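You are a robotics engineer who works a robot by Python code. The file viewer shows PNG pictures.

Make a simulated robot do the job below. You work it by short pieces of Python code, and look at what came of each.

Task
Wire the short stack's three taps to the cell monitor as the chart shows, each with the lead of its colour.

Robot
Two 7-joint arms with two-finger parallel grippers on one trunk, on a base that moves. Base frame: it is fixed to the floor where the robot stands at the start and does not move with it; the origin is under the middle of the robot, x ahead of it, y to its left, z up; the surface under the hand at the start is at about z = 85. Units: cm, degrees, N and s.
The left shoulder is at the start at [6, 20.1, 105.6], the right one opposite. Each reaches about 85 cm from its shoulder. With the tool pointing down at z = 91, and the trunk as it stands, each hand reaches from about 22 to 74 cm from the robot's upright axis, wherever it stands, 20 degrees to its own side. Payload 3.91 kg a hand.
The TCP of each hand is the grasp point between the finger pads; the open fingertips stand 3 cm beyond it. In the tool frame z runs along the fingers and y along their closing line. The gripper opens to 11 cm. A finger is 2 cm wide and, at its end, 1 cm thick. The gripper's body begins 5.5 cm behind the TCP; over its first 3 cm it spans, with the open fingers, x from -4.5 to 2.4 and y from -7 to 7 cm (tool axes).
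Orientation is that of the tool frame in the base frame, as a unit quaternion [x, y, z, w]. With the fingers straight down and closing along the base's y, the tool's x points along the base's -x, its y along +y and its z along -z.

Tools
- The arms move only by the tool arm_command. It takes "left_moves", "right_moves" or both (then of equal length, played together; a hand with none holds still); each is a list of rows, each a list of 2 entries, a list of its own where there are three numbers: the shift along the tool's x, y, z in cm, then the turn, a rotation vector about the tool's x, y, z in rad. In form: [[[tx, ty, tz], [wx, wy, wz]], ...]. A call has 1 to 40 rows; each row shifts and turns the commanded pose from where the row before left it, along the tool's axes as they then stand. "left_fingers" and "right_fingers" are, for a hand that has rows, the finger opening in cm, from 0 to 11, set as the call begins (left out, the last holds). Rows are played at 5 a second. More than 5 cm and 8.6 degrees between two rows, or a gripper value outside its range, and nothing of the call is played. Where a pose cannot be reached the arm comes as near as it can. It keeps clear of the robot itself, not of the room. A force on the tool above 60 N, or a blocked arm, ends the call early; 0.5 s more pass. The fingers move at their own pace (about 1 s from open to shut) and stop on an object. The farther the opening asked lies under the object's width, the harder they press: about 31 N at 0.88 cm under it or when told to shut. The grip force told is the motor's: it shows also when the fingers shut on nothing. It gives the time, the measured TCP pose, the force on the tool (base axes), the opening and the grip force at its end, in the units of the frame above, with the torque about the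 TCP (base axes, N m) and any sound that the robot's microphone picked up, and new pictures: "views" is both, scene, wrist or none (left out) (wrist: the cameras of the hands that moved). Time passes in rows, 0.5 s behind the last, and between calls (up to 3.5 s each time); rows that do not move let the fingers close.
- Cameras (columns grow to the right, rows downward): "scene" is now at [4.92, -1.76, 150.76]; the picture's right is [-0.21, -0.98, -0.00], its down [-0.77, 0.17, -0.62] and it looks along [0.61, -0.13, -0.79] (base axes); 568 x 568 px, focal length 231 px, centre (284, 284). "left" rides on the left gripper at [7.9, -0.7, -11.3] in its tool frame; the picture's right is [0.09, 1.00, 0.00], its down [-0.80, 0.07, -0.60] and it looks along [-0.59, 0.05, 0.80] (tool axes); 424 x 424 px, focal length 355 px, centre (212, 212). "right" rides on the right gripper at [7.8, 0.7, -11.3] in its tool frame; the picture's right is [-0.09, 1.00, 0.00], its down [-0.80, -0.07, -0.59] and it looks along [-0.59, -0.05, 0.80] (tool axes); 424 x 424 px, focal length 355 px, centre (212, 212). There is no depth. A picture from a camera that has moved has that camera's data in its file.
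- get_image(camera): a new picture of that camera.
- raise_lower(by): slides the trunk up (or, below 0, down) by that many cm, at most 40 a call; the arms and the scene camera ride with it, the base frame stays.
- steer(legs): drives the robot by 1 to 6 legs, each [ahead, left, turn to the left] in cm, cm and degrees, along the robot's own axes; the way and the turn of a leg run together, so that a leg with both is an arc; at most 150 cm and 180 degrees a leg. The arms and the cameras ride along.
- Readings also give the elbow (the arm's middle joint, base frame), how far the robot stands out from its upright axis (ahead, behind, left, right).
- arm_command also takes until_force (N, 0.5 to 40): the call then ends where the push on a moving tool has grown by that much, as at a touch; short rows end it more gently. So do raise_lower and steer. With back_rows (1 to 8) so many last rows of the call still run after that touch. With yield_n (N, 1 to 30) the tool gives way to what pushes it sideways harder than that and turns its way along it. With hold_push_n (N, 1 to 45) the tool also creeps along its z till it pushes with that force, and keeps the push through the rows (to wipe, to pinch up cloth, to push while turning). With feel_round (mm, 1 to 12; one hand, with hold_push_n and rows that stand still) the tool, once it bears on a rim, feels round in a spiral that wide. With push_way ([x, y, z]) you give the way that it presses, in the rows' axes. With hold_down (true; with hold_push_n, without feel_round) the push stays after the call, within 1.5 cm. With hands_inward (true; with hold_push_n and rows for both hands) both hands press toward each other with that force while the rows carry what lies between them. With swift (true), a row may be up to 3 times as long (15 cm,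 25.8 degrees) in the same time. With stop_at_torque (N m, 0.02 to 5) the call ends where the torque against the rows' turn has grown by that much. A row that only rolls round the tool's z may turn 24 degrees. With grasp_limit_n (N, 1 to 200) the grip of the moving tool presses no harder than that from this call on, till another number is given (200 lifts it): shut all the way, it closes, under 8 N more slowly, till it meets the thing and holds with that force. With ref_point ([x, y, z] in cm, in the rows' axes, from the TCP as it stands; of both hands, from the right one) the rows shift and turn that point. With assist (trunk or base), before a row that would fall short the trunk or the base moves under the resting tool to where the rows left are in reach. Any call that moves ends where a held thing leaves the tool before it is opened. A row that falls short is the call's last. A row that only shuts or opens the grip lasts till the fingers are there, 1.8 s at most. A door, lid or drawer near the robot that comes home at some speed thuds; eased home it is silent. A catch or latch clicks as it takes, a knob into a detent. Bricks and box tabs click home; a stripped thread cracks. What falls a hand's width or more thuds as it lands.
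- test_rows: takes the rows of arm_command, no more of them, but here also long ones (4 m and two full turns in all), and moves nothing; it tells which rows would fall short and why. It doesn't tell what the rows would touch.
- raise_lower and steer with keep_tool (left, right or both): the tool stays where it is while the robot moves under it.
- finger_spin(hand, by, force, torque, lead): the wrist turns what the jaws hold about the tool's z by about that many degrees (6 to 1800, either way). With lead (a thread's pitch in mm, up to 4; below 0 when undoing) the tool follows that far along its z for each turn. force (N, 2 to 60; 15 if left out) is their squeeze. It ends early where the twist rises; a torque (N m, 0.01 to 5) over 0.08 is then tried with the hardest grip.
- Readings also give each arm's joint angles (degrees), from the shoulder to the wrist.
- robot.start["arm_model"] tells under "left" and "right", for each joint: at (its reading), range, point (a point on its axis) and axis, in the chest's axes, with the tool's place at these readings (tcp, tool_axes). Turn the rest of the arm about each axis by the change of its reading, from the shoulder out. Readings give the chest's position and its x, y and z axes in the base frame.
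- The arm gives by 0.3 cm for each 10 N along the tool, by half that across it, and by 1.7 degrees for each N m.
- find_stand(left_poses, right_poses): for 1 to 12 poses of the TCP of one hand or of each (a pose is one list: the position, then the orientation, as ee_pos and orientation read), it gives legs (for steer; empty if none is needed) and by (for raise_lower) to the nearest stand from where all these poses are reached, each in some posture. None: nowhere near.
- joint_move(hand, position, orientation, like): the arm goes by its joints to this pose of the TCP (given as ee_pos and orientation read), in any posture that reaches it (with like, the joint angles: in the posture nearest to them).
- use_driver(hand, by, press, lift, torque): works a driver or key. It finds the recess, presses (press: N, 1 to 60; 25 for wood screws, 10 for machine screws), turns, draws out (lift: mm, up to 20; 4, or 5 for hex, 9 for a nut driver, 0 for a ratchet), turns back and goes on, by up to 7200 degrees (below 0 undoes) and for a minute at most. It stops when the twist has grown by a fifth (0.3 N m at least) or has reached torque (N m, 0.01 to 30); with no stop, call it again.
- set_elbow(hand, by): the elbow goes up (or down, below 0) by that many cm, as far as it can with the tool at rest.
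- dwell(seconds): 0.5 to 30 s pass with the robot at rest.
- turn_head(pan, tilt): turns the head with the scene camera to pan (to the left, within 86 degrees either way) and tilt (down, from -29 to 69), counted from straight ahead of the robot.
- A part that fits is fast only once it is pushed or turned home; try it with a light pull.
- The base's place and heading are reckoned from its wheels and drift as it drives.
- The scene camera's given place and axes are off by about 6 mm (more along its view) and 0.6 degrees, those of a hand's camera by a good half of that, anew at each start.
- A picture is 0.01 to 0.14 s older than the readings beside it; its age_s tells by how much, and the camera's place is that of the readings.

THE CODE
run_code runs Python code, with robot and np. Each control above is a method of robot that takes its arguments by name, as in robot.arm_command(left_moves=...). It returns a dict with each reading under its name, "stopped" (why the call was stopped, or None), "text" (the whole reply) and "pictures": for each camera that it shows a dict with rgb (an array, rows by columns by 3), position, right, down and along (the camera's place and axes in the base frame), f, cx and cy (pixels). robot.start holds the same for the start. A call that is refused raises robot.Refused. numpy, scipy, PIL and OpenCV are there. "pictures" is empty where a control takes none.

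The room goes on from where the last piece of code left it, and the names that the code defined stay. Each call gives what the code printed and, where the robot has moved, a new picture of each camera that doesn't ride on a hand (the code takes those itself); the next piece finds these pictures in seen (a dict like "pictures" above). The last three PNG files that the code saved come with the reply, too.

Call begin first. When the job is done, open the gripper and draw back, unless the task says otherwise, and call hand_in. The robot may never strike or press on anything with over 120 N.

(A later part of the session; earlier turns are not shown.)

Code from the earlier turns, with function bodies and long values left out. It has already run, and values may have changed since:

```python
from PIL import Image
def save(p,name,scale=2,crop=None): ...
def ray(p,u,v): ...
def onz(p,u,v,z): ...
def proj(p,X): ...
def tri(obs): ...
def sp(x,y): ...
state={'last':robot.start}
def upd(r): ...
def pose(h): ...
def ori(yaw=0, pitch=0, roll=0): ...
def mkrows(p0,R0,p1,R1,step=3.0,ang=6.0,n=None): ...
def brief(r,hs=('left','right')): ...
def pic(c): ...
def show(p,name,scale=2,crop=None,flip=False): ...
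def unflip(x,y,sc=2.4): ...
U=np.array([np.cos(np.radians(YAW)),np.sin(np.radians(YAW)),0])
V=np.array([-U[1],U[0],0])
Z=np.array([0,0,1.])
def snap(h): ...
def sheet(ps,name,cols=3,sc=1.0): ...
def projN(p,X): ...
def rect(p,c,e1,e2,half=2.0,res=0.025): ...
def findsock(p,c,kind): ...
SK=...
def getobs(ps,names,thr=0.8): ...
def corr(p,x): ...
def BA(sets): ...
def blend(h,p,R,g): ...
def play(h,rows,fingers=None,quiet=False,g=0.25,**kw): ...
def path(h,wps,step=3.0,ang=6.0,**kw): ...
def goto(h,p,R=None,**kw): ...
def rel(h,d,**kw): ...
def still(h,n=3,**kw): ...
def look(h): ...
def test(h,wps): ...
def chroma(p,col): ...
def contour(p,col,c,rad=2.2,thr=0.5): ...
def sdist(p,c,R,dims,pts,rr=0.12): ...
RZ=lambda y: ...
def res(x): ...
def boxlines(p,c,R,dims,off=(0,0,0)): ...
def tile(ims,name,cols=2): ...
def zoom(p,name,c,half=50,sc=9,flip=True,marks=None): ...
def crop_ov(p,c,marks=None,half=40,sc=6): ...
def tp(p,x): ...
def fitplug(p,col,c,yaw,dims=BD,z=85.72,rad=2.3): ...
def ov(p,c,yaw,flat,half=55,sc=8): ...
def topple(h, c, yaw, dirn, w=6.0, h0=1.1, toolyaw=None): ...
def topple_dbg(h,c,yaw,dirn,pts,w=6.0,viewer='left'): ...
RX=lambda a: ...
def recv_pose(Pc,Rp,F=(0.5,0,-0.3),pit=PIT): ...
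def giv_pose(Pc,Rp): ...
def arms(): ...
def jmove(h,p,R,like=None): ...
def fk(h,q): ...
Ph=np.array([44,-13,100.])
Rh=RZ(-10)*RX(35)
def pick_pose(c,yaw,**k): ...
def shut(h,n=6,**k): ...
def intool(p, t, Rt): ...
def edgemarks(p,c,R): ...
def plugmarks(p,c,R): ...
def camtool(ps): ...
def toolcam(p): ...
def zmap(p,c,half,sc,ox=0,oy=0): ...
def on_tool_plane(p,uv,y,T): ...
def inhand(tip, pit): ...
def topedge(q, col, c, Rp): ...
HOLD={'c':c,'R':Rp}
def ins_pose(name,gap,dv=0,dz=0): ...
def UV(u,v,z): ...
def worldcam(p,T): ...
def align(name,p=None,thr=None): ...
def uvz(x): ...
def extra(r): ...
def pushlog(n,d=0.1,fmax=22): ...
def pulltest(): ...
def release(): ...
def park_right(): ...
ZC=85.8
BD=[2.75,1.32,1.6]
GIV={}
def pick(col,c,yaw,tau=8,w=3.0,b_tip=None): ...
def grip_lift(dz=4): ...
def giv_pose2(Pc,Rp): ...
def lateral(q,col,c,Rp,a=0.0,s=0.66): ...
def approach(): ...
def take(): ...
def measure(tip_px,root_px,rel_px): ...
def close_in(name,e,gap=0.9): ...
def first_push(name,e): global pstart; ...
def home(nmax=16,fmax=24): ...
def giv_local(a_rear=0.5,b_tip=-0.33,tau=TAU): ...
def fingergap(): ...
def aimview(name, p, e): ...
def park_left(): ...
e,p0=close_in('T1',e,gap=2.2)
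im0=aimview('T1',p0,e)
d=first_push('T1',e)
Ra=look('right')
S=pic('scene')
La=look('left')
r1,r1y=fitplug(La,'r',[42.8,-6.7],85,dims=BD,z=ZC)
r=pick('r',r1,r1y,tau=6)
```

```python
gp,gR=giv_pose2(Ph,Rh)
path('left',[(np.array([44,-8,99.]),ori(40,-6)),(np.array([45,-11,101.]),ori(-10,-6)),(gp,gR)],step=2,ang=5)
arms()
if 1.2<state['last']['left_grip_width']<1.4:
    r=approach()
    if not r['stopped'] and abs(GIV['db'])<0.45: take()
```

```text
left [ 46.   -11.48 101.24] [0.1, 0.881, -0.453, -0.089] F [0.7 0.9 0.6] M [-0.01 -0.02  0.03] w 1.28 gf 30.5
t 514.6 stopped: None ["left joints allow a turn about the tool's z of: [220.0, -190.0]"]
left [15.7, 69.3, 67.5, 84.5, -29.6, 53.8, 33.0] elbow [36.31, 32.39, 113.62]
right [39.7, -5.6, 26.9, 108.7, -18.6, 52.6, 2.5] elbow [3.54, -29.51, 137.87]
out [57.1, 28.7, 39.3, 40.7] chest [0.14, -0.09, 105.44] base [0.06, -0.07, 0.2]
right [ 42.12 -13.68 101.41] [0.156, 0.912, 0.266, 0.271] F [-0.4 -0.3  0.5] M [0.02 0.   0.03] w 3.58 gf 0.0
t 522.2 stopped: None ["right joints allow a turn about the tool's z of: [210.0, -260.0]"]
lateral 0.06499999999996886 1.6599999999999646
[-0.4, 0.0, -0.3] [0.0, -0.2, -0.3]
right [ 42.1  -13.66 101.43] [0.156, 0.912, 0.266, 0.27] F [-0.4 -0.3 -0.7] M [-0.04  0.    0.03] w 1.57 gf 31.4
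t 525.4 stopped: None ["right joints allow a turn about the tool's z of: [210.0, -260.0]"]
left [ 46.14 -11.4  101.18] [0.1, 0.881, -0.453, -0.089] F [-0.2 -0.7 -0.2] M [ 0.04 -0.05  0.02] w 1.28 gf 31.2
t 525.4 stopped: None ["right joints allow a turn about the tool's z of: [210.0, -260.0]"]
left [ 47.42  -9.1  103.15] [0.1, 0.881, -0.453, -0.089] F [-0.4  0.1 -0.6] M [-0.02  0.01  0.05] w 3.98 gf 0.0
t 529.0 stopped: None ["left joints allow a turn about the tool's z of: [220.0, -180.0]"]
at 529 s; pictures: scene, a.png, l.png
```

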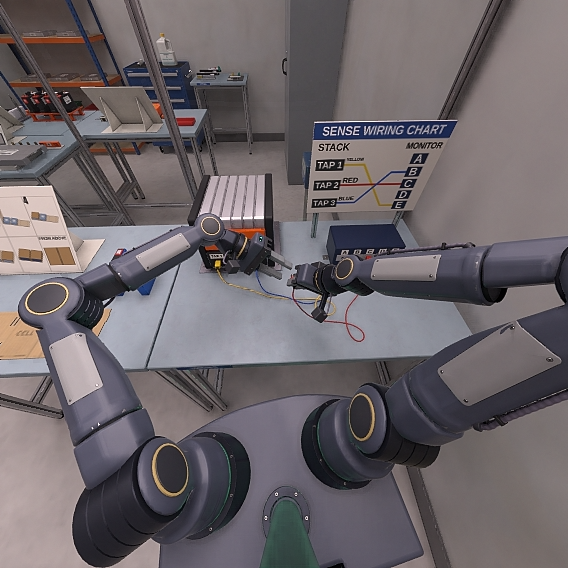

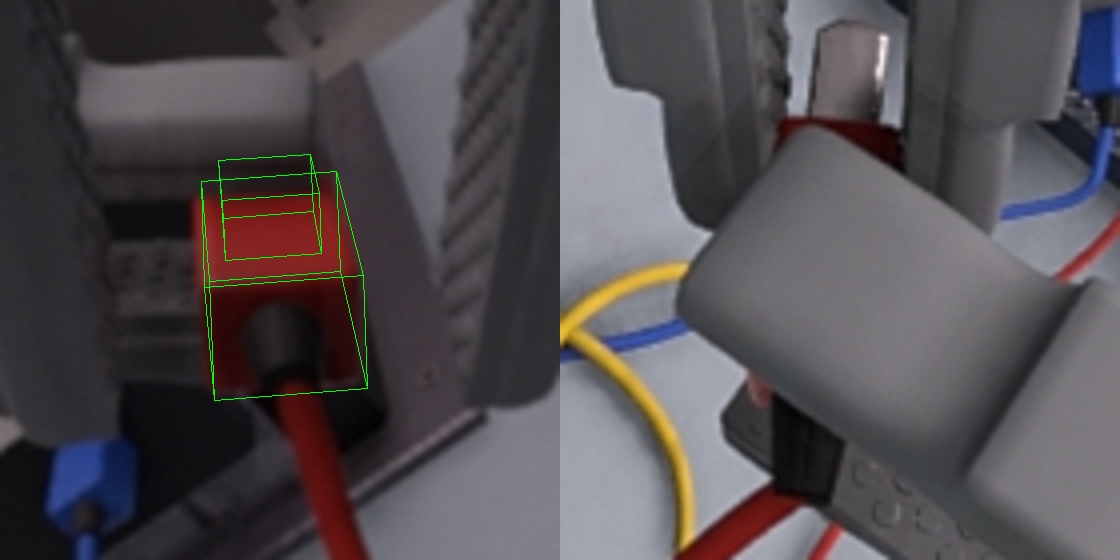

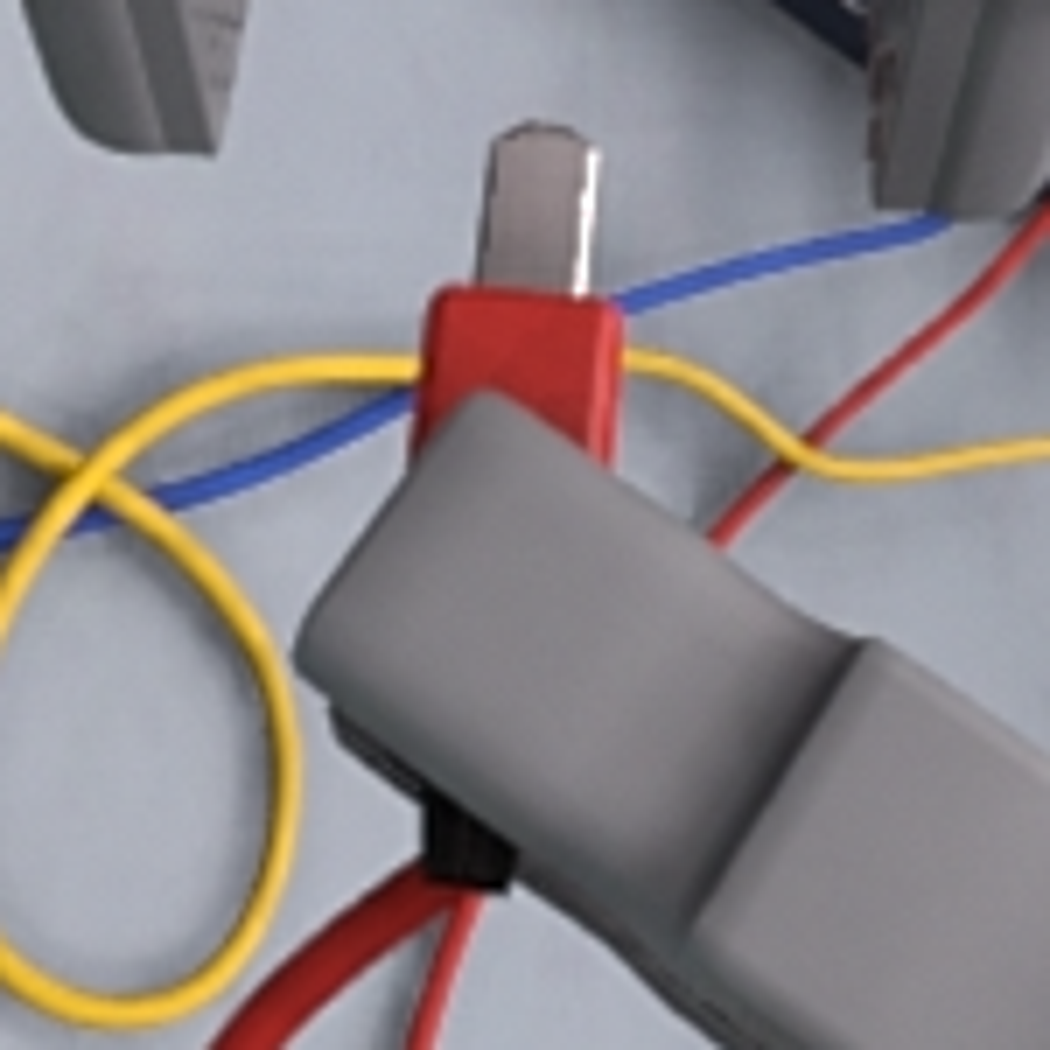

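```python
measure((541,122),(526,290),(470,850)); fingergap()
HOLD['c']=HOLD['c']+HOLD['R'].apply([0,-0.02,0])
goto('left',gp+Rh.apply([1,8,0]),quiet=True)
r=upd(robot.set_elbow(hand='left',by=8)); arms()
path('left',[(np.array([43,12,107.]),ori(-20,0)),(np.array([40,32,110.]),ori(-20,5))],quiet=True,step=2.5); arms()
p5,R5=ins_pose('T2',6); p2,_=ins_pose('T2',2.4)
path('right',[(np.array([46,-7,99.]),ori(-10,30))],step=1.5,ang=5,quiet=True)
r=path('right',[(np.array([51,2,96.]),R5),(p5+Z*0.8,R5),(p2,R5)],step=0.8,ang=5,until_force=4)
Ra=look('right');show(Ra,'r.png',2,flip=True); arms()
if not r['stopped']:
    e=align('T2',Ra,thr=0.6); Image.fromarray(aimview('T2',Ra,e)).save('a.png')
```

```text
pitch 29.6 c [-0.78  0.05  2.4 ] ds 0.2 db 0.05 1.67
finger corner behind body front by 0.91
left [14.5, 52.2, 51.3, 81.0, -1.9, 61.0, 14.1] elbow [31.97, 33.3, 122.54]
right [19.0, 5.7, 25.0, 132.5, 19.1, 6.6, -0.2] elbow [9.17, -32.78, 136.93]
out [58.8, 28.7, 41.5, 39.5] chest [0.13, -0.01, 105.41] base [0.06, -0.07, 0.2]
left [30.6, 3.0, 26.2, 98.7, -19.9, 73.1, -20.3] elbow [7.33, 32.58, 137.06]
right [18.9, 5.9, 24.9, 132.4, 19.0, 6.6, -0.1] elbow [9.25, -32.61, 136.68]
out [44.7, 28.7, 38.7, 39.4] chest [0.15, 0.1, 105.4] base [0.06, -0.07, 0.2]
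right [57.63  3.18 92.92] [0.083, 0.962, -0.022, 0.258] F [ 0.  -0.6  0.2] M [-0.03  0.03  0.  ] w 1.57 gf 30.6
t 546.0 stopped: None ["right joints allow a turn about the tool's z of: [170.0, -260.0]"]
left [30.6, 2.8, 26.2, 98.9, -19.9, 73.0, -20.3] elbow [7.39, 32.25, 137.15]
right [-43.8, 56.5, -19.5, 82.9, -36.7, 34.8, 68.2] elbow [26.44, -8.08, 129.78]
out [60.3, 28.7, 38.8, 29.8] chest [0.12, 0.04, 105.37] base [0.06, -0.07, 0.2]
T1 0.19 T2 0.87 T3 0.17 | shift [-0.    0.07 -0.12] tip-socket (u,v,z) [-2.39  0.05 -0.1 ] axis [ 0.03 -0.39  0.15]
at 546 s; pictures: scene, r.png, a.png
```

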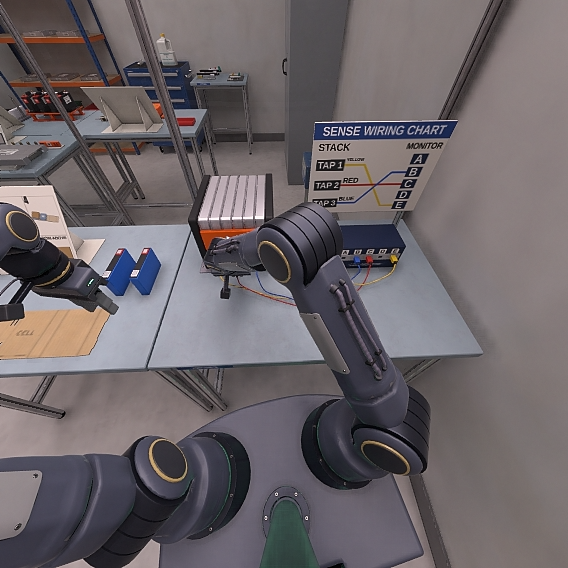

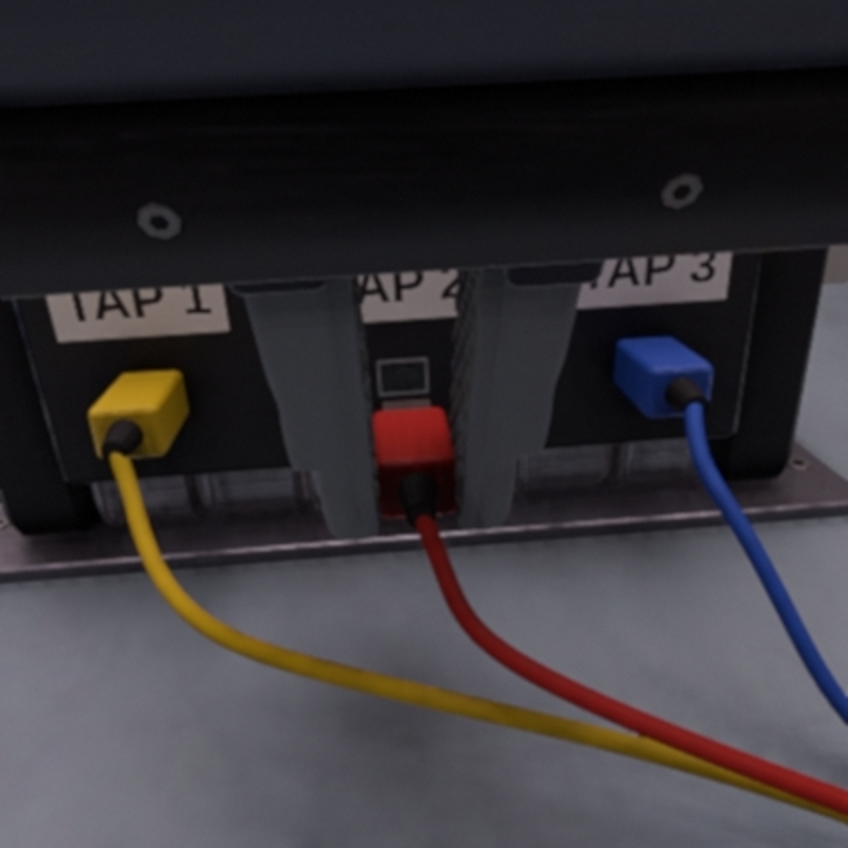

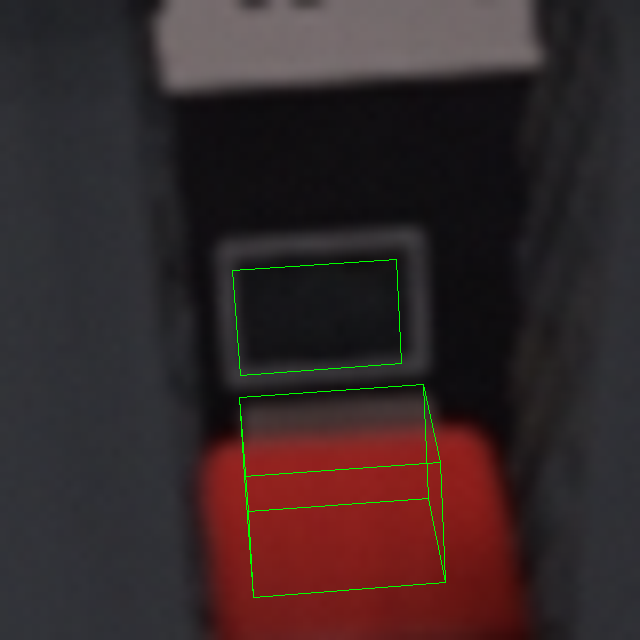

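```python
e[1]=0.02; e[2]=-0.08
d=first_push('T2',e)
if d>0.6: ok=home()
Ra=look('right'); zoom(Ra,'a.png',projN(Ra,SK['T2']),40,8)
```

```text
right [60.79  2.58 93.15] [0.081, 0.964, -0.021, 0.253] F [0.5 2.4 0.1] M [0.03 0.   0.09] w 1.57 gf 30.9
t 553.9 stopped: stopped in row 36 (right hand): the force on the tool changed by as much as was asked; the commanded pose now lies on the row's line, as far along as the tool got ["right joints allow a turn about the tool's z of: [170.0, -250.0]", "stopped in row 36 (right hand): the force on the tool changed by as much as was asked; the commanded pose now lies on the row's line, as far along as the tool got"]
depth 0.84 [ 0.84 -0.12  0.15] [0.08 2.45 0.1 ] ["stopped in row 36 (right hand): the force on the tool changed by as much as was asked; the commanded pose now lies on the row's line, as far along as the tool got"]
pos [ 0.83 -0.1   0.13] F [-3.24  2.91  0.23] []
pos [ 0.83 -0.09  0.14] F [-5.83  1.79  0.01] []
pos [ 0.83 -0.09  0.13] F [-7.19  1.55  1.71] []
pos [0.8  0.01 0.06] F [-9.42 -0.4   2.33] []
pos [ 0.92 -0.02  0.18] F [-10.81  -0.25   1.48] []
pos [1.21 0.01 0.14] F [-10.2    0.42   0.95] []
pos [1.22 0.01 0.14] F [-9.44  0.69  1.03] []
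pos [1.39 0.01 0.02] F [-9.59 -0.81  1.56] ['heard: snap']
pos [1.41 0.   0.02] F [-9.77 -0.3   1.61] []
pos [1.42 0.02 0.03] F [-11.36  -0.5    1.19] []
pos [1.43 0.02 0.04] F [-13.1   -1.23  -0.26] []
pos [1.43 0.02 0.05] F [-14.97  -1.52  -0.21] []
at 562 s; pictures: scene, a.png
```

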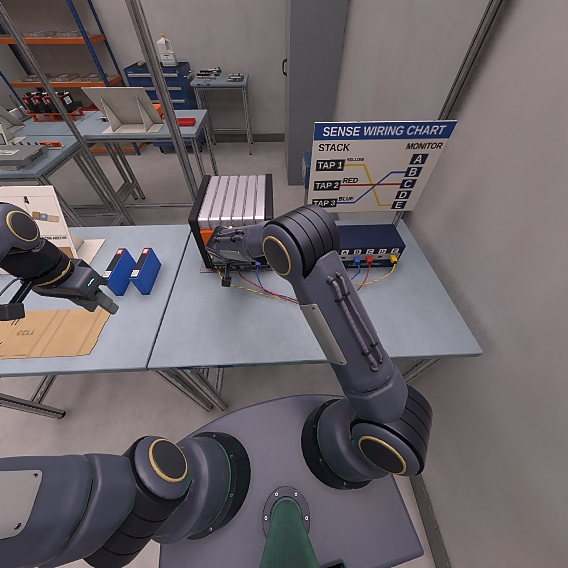

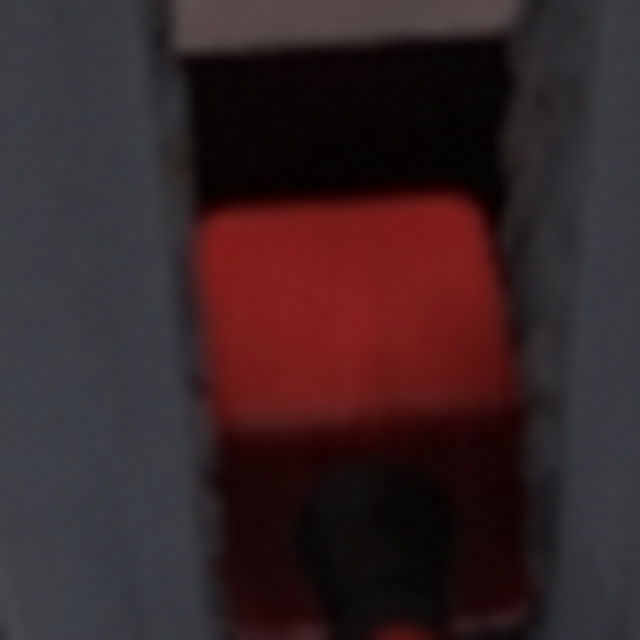

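```python
pulltest(); release()
goto('right',UV(50,11,103),ori(-5,22),quiet=True)
goto('right',UV(54,7,98),ori(35,28),fingers=11,quiet=True,step=2)
Ra=look('right'); zoom(Ra,'a.png',projN(Ra,SK['T2']-U*1.5),110,5)
path('right',[(UV(48,-8,105),ori(0,20)),(UV(48,-24,104),ori(-35,22)),(UV(54,-28,98),ori(-55,28))],quiet=True,step=2)
Rb=look('right'); zoom(Rb,'b.png',projN(Rb,SK['C']-U*1.5-V*2),110,5)
arms()
```

```text
eased [-6.16  1.37  0.17]
pull [-5.33  1.52 -0.03] [-0.02 -0.02 -0.03] []
pull [-3.49  1.94  0.68] [-0.02 -0.02 -0.04] []
pull [-1.33  2.04  0.17] [-0.03 -0.02 -0.05] []
pull [0.7  2.81 0.11] [-0.04 -0.03 -0.05] []
pull [ 1.52  2.94 -0.25] [-0.04 -0.03 -0.05] []
pull [3.43 3.01 0.48] [-0.03 -0.04 -0.06] []
relaxed [ 0.96  2.8  -0.33]
right [58.18  3.13 98.76] [0.083, 0.963, -0.022, 0.257] F [-0.6  0.4 -0.7] M [ 0.01 -0.03  0.01] w 2.69 gf 0.0
t 574.5 stopped: None ["right joints allow a turn about the tool's z of: [170.0, -250.0]"]
left [30.6, 2.9, 26.2, 98.8, -19.9, 73.0, -20.3] elbow [7.47, 32.66, 136.93]
right [-14.4, 22.5, -26.9, 106.2, -49.6, 38.4, 79.6] elbow [18.24, -28.03, 135.64]
out [54.9, 28.7, 38.7, 42.4] chest [0.1, 0.02, 105.39] base [0.06, -0.07, 0.2]
at 583 s; pictures: scene, a.png, b.png
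```

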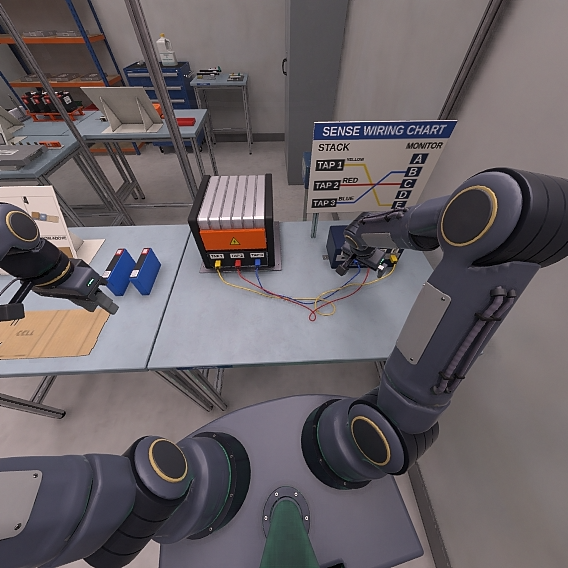

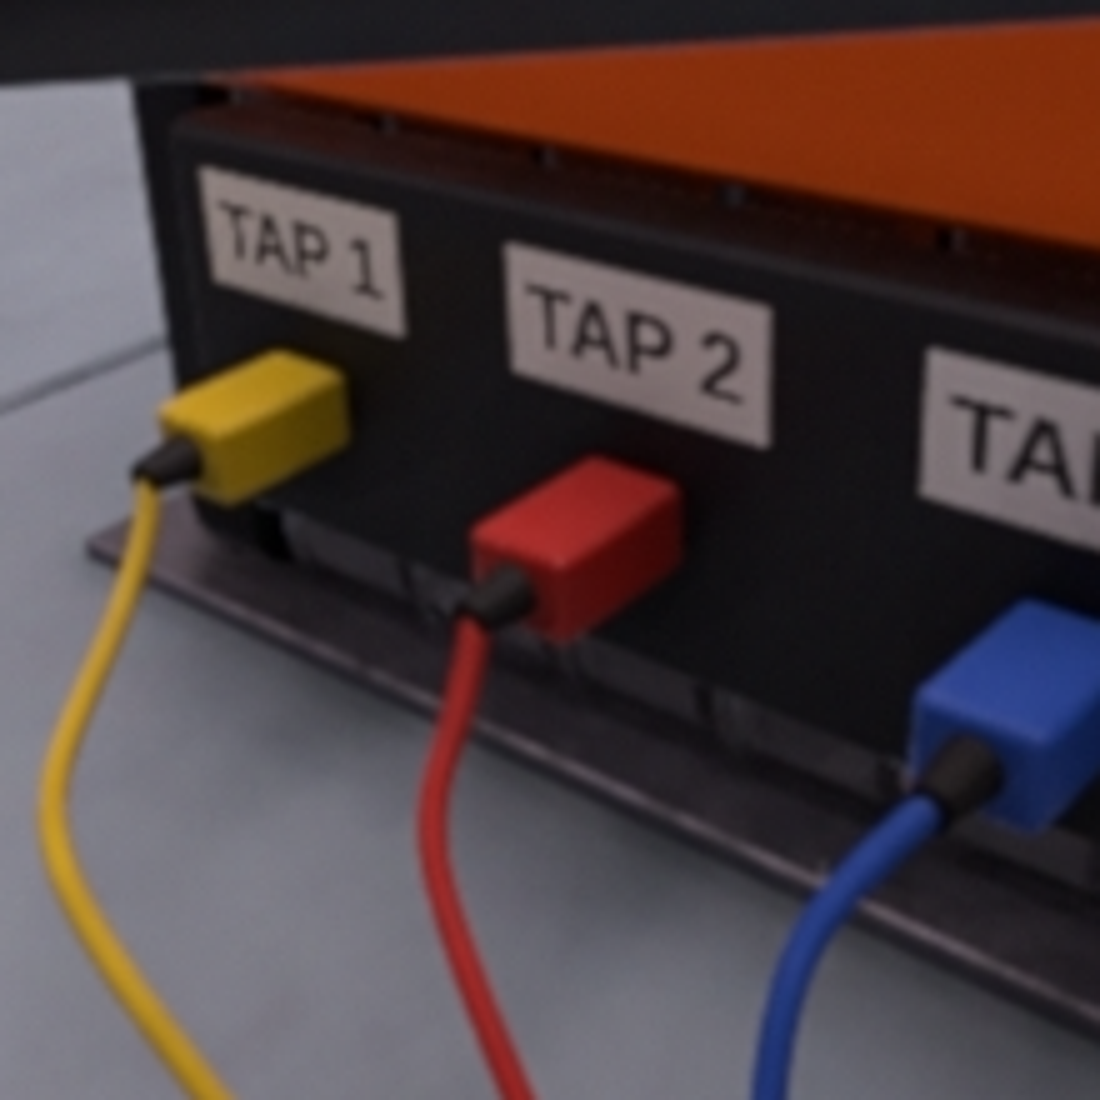

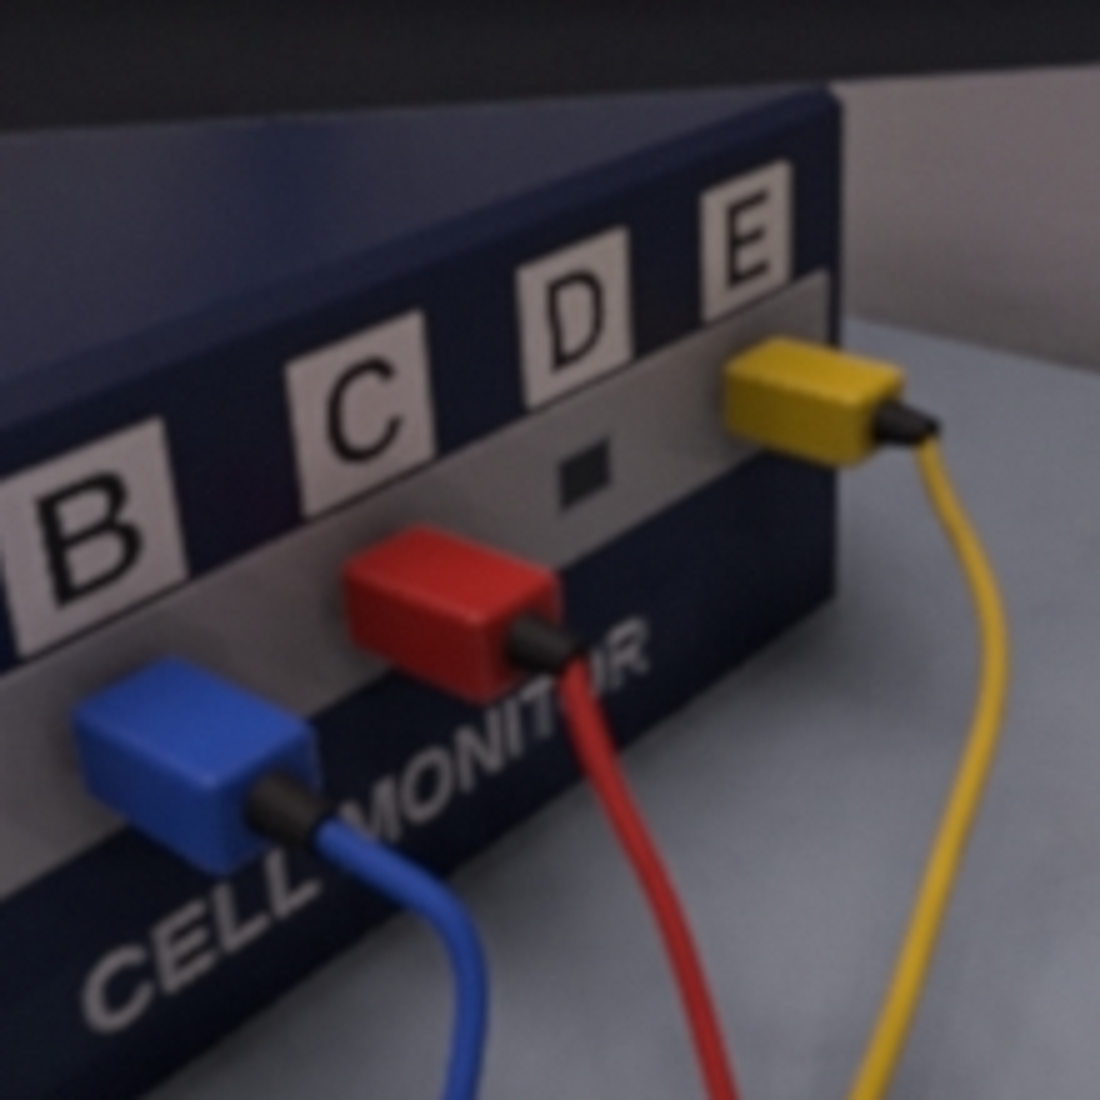

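```python
path('right',[(UV(45,-22,104),ori(-25,20)),(UV(41,-14,106),ori(-5,10))],quiet=True)
Rb=look('right'); show(Rb,'r.png',2,flip=True)
goto('right',[34,-36,116],ori(-10,10),quiet=True)
goto('left',[36,30,115],ori(-10,5),fingers=11,quiet=True)
r=upd(robot.dwell(seconds=3)); brief(r)
S=pic('scene'); show(S,'s.png',4,(180,115,465,360))
```

```text
left [ 35.84  29.93 114.83] [0.087, 0.995, -0.002, 0.044] F [ 1.1  0.  -0.6] M [ 0.04 -0.01  0.06] w 11.0 gf 0.1
right [ 33.86 -35.98 115.82] [0.088, 0.992, -0.009, 0.086] F [-0.2 -0.2  0.3] M [0.   0.02 0.02] w 10.98 gf 0.0
t 591.8 stopped: None []
at 592 s; pictures: scene, r.png, s.png
```

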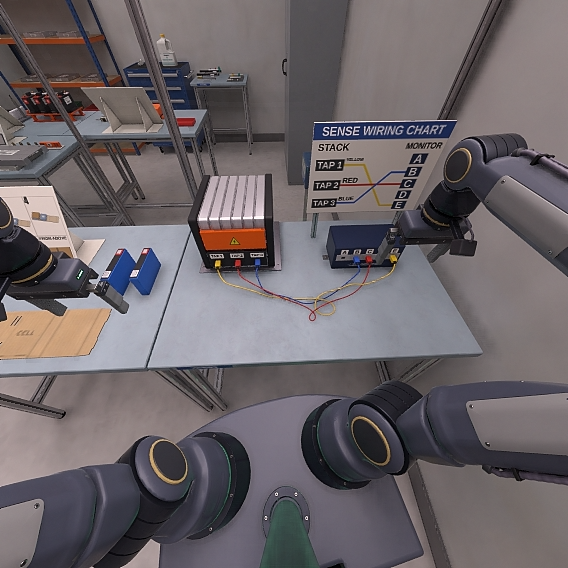

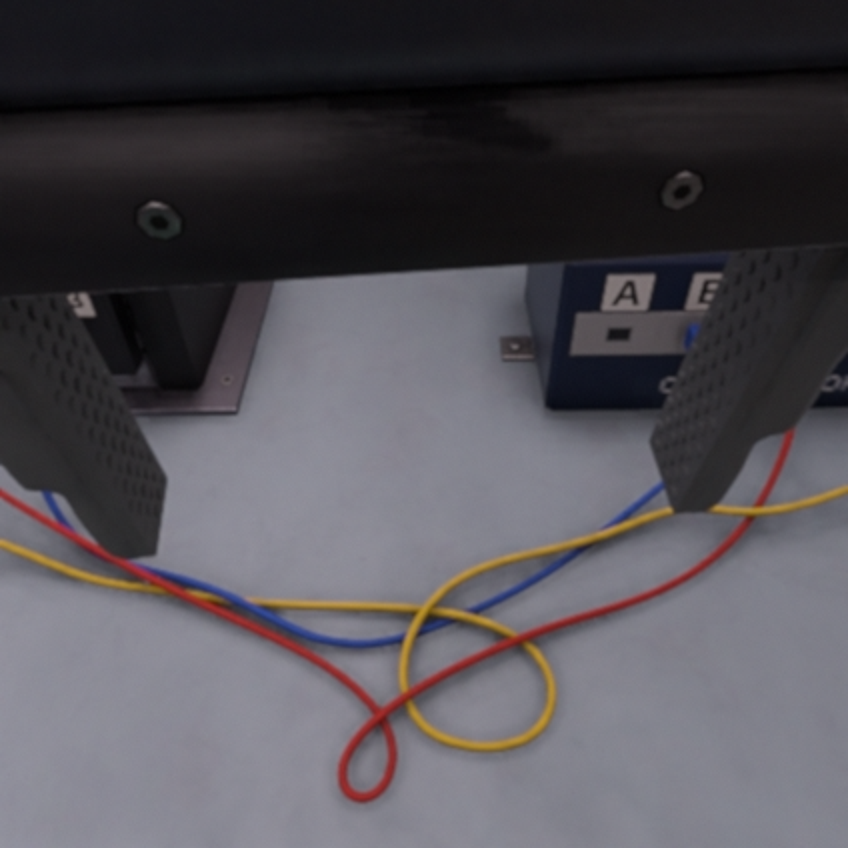

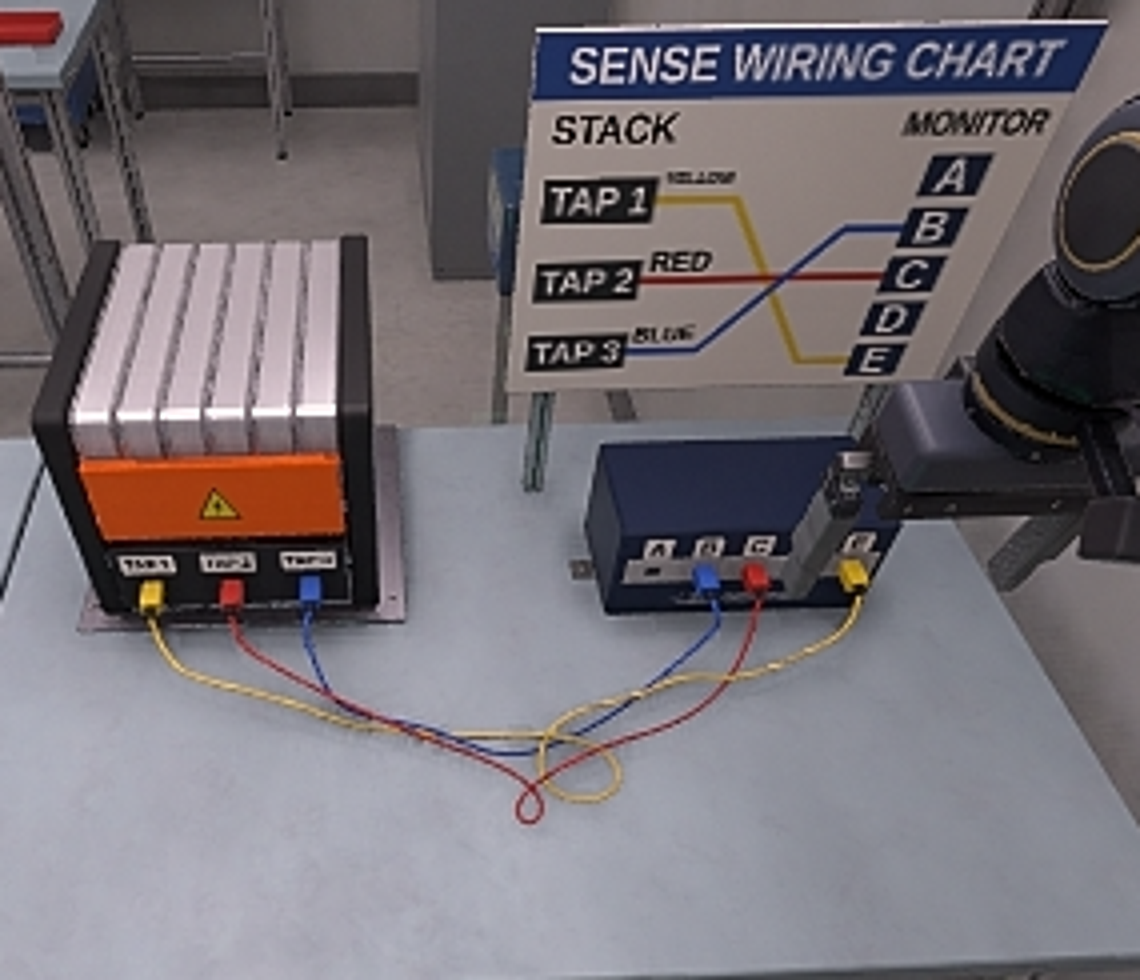

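Request:
hand_in()

```text
Handed in.
```

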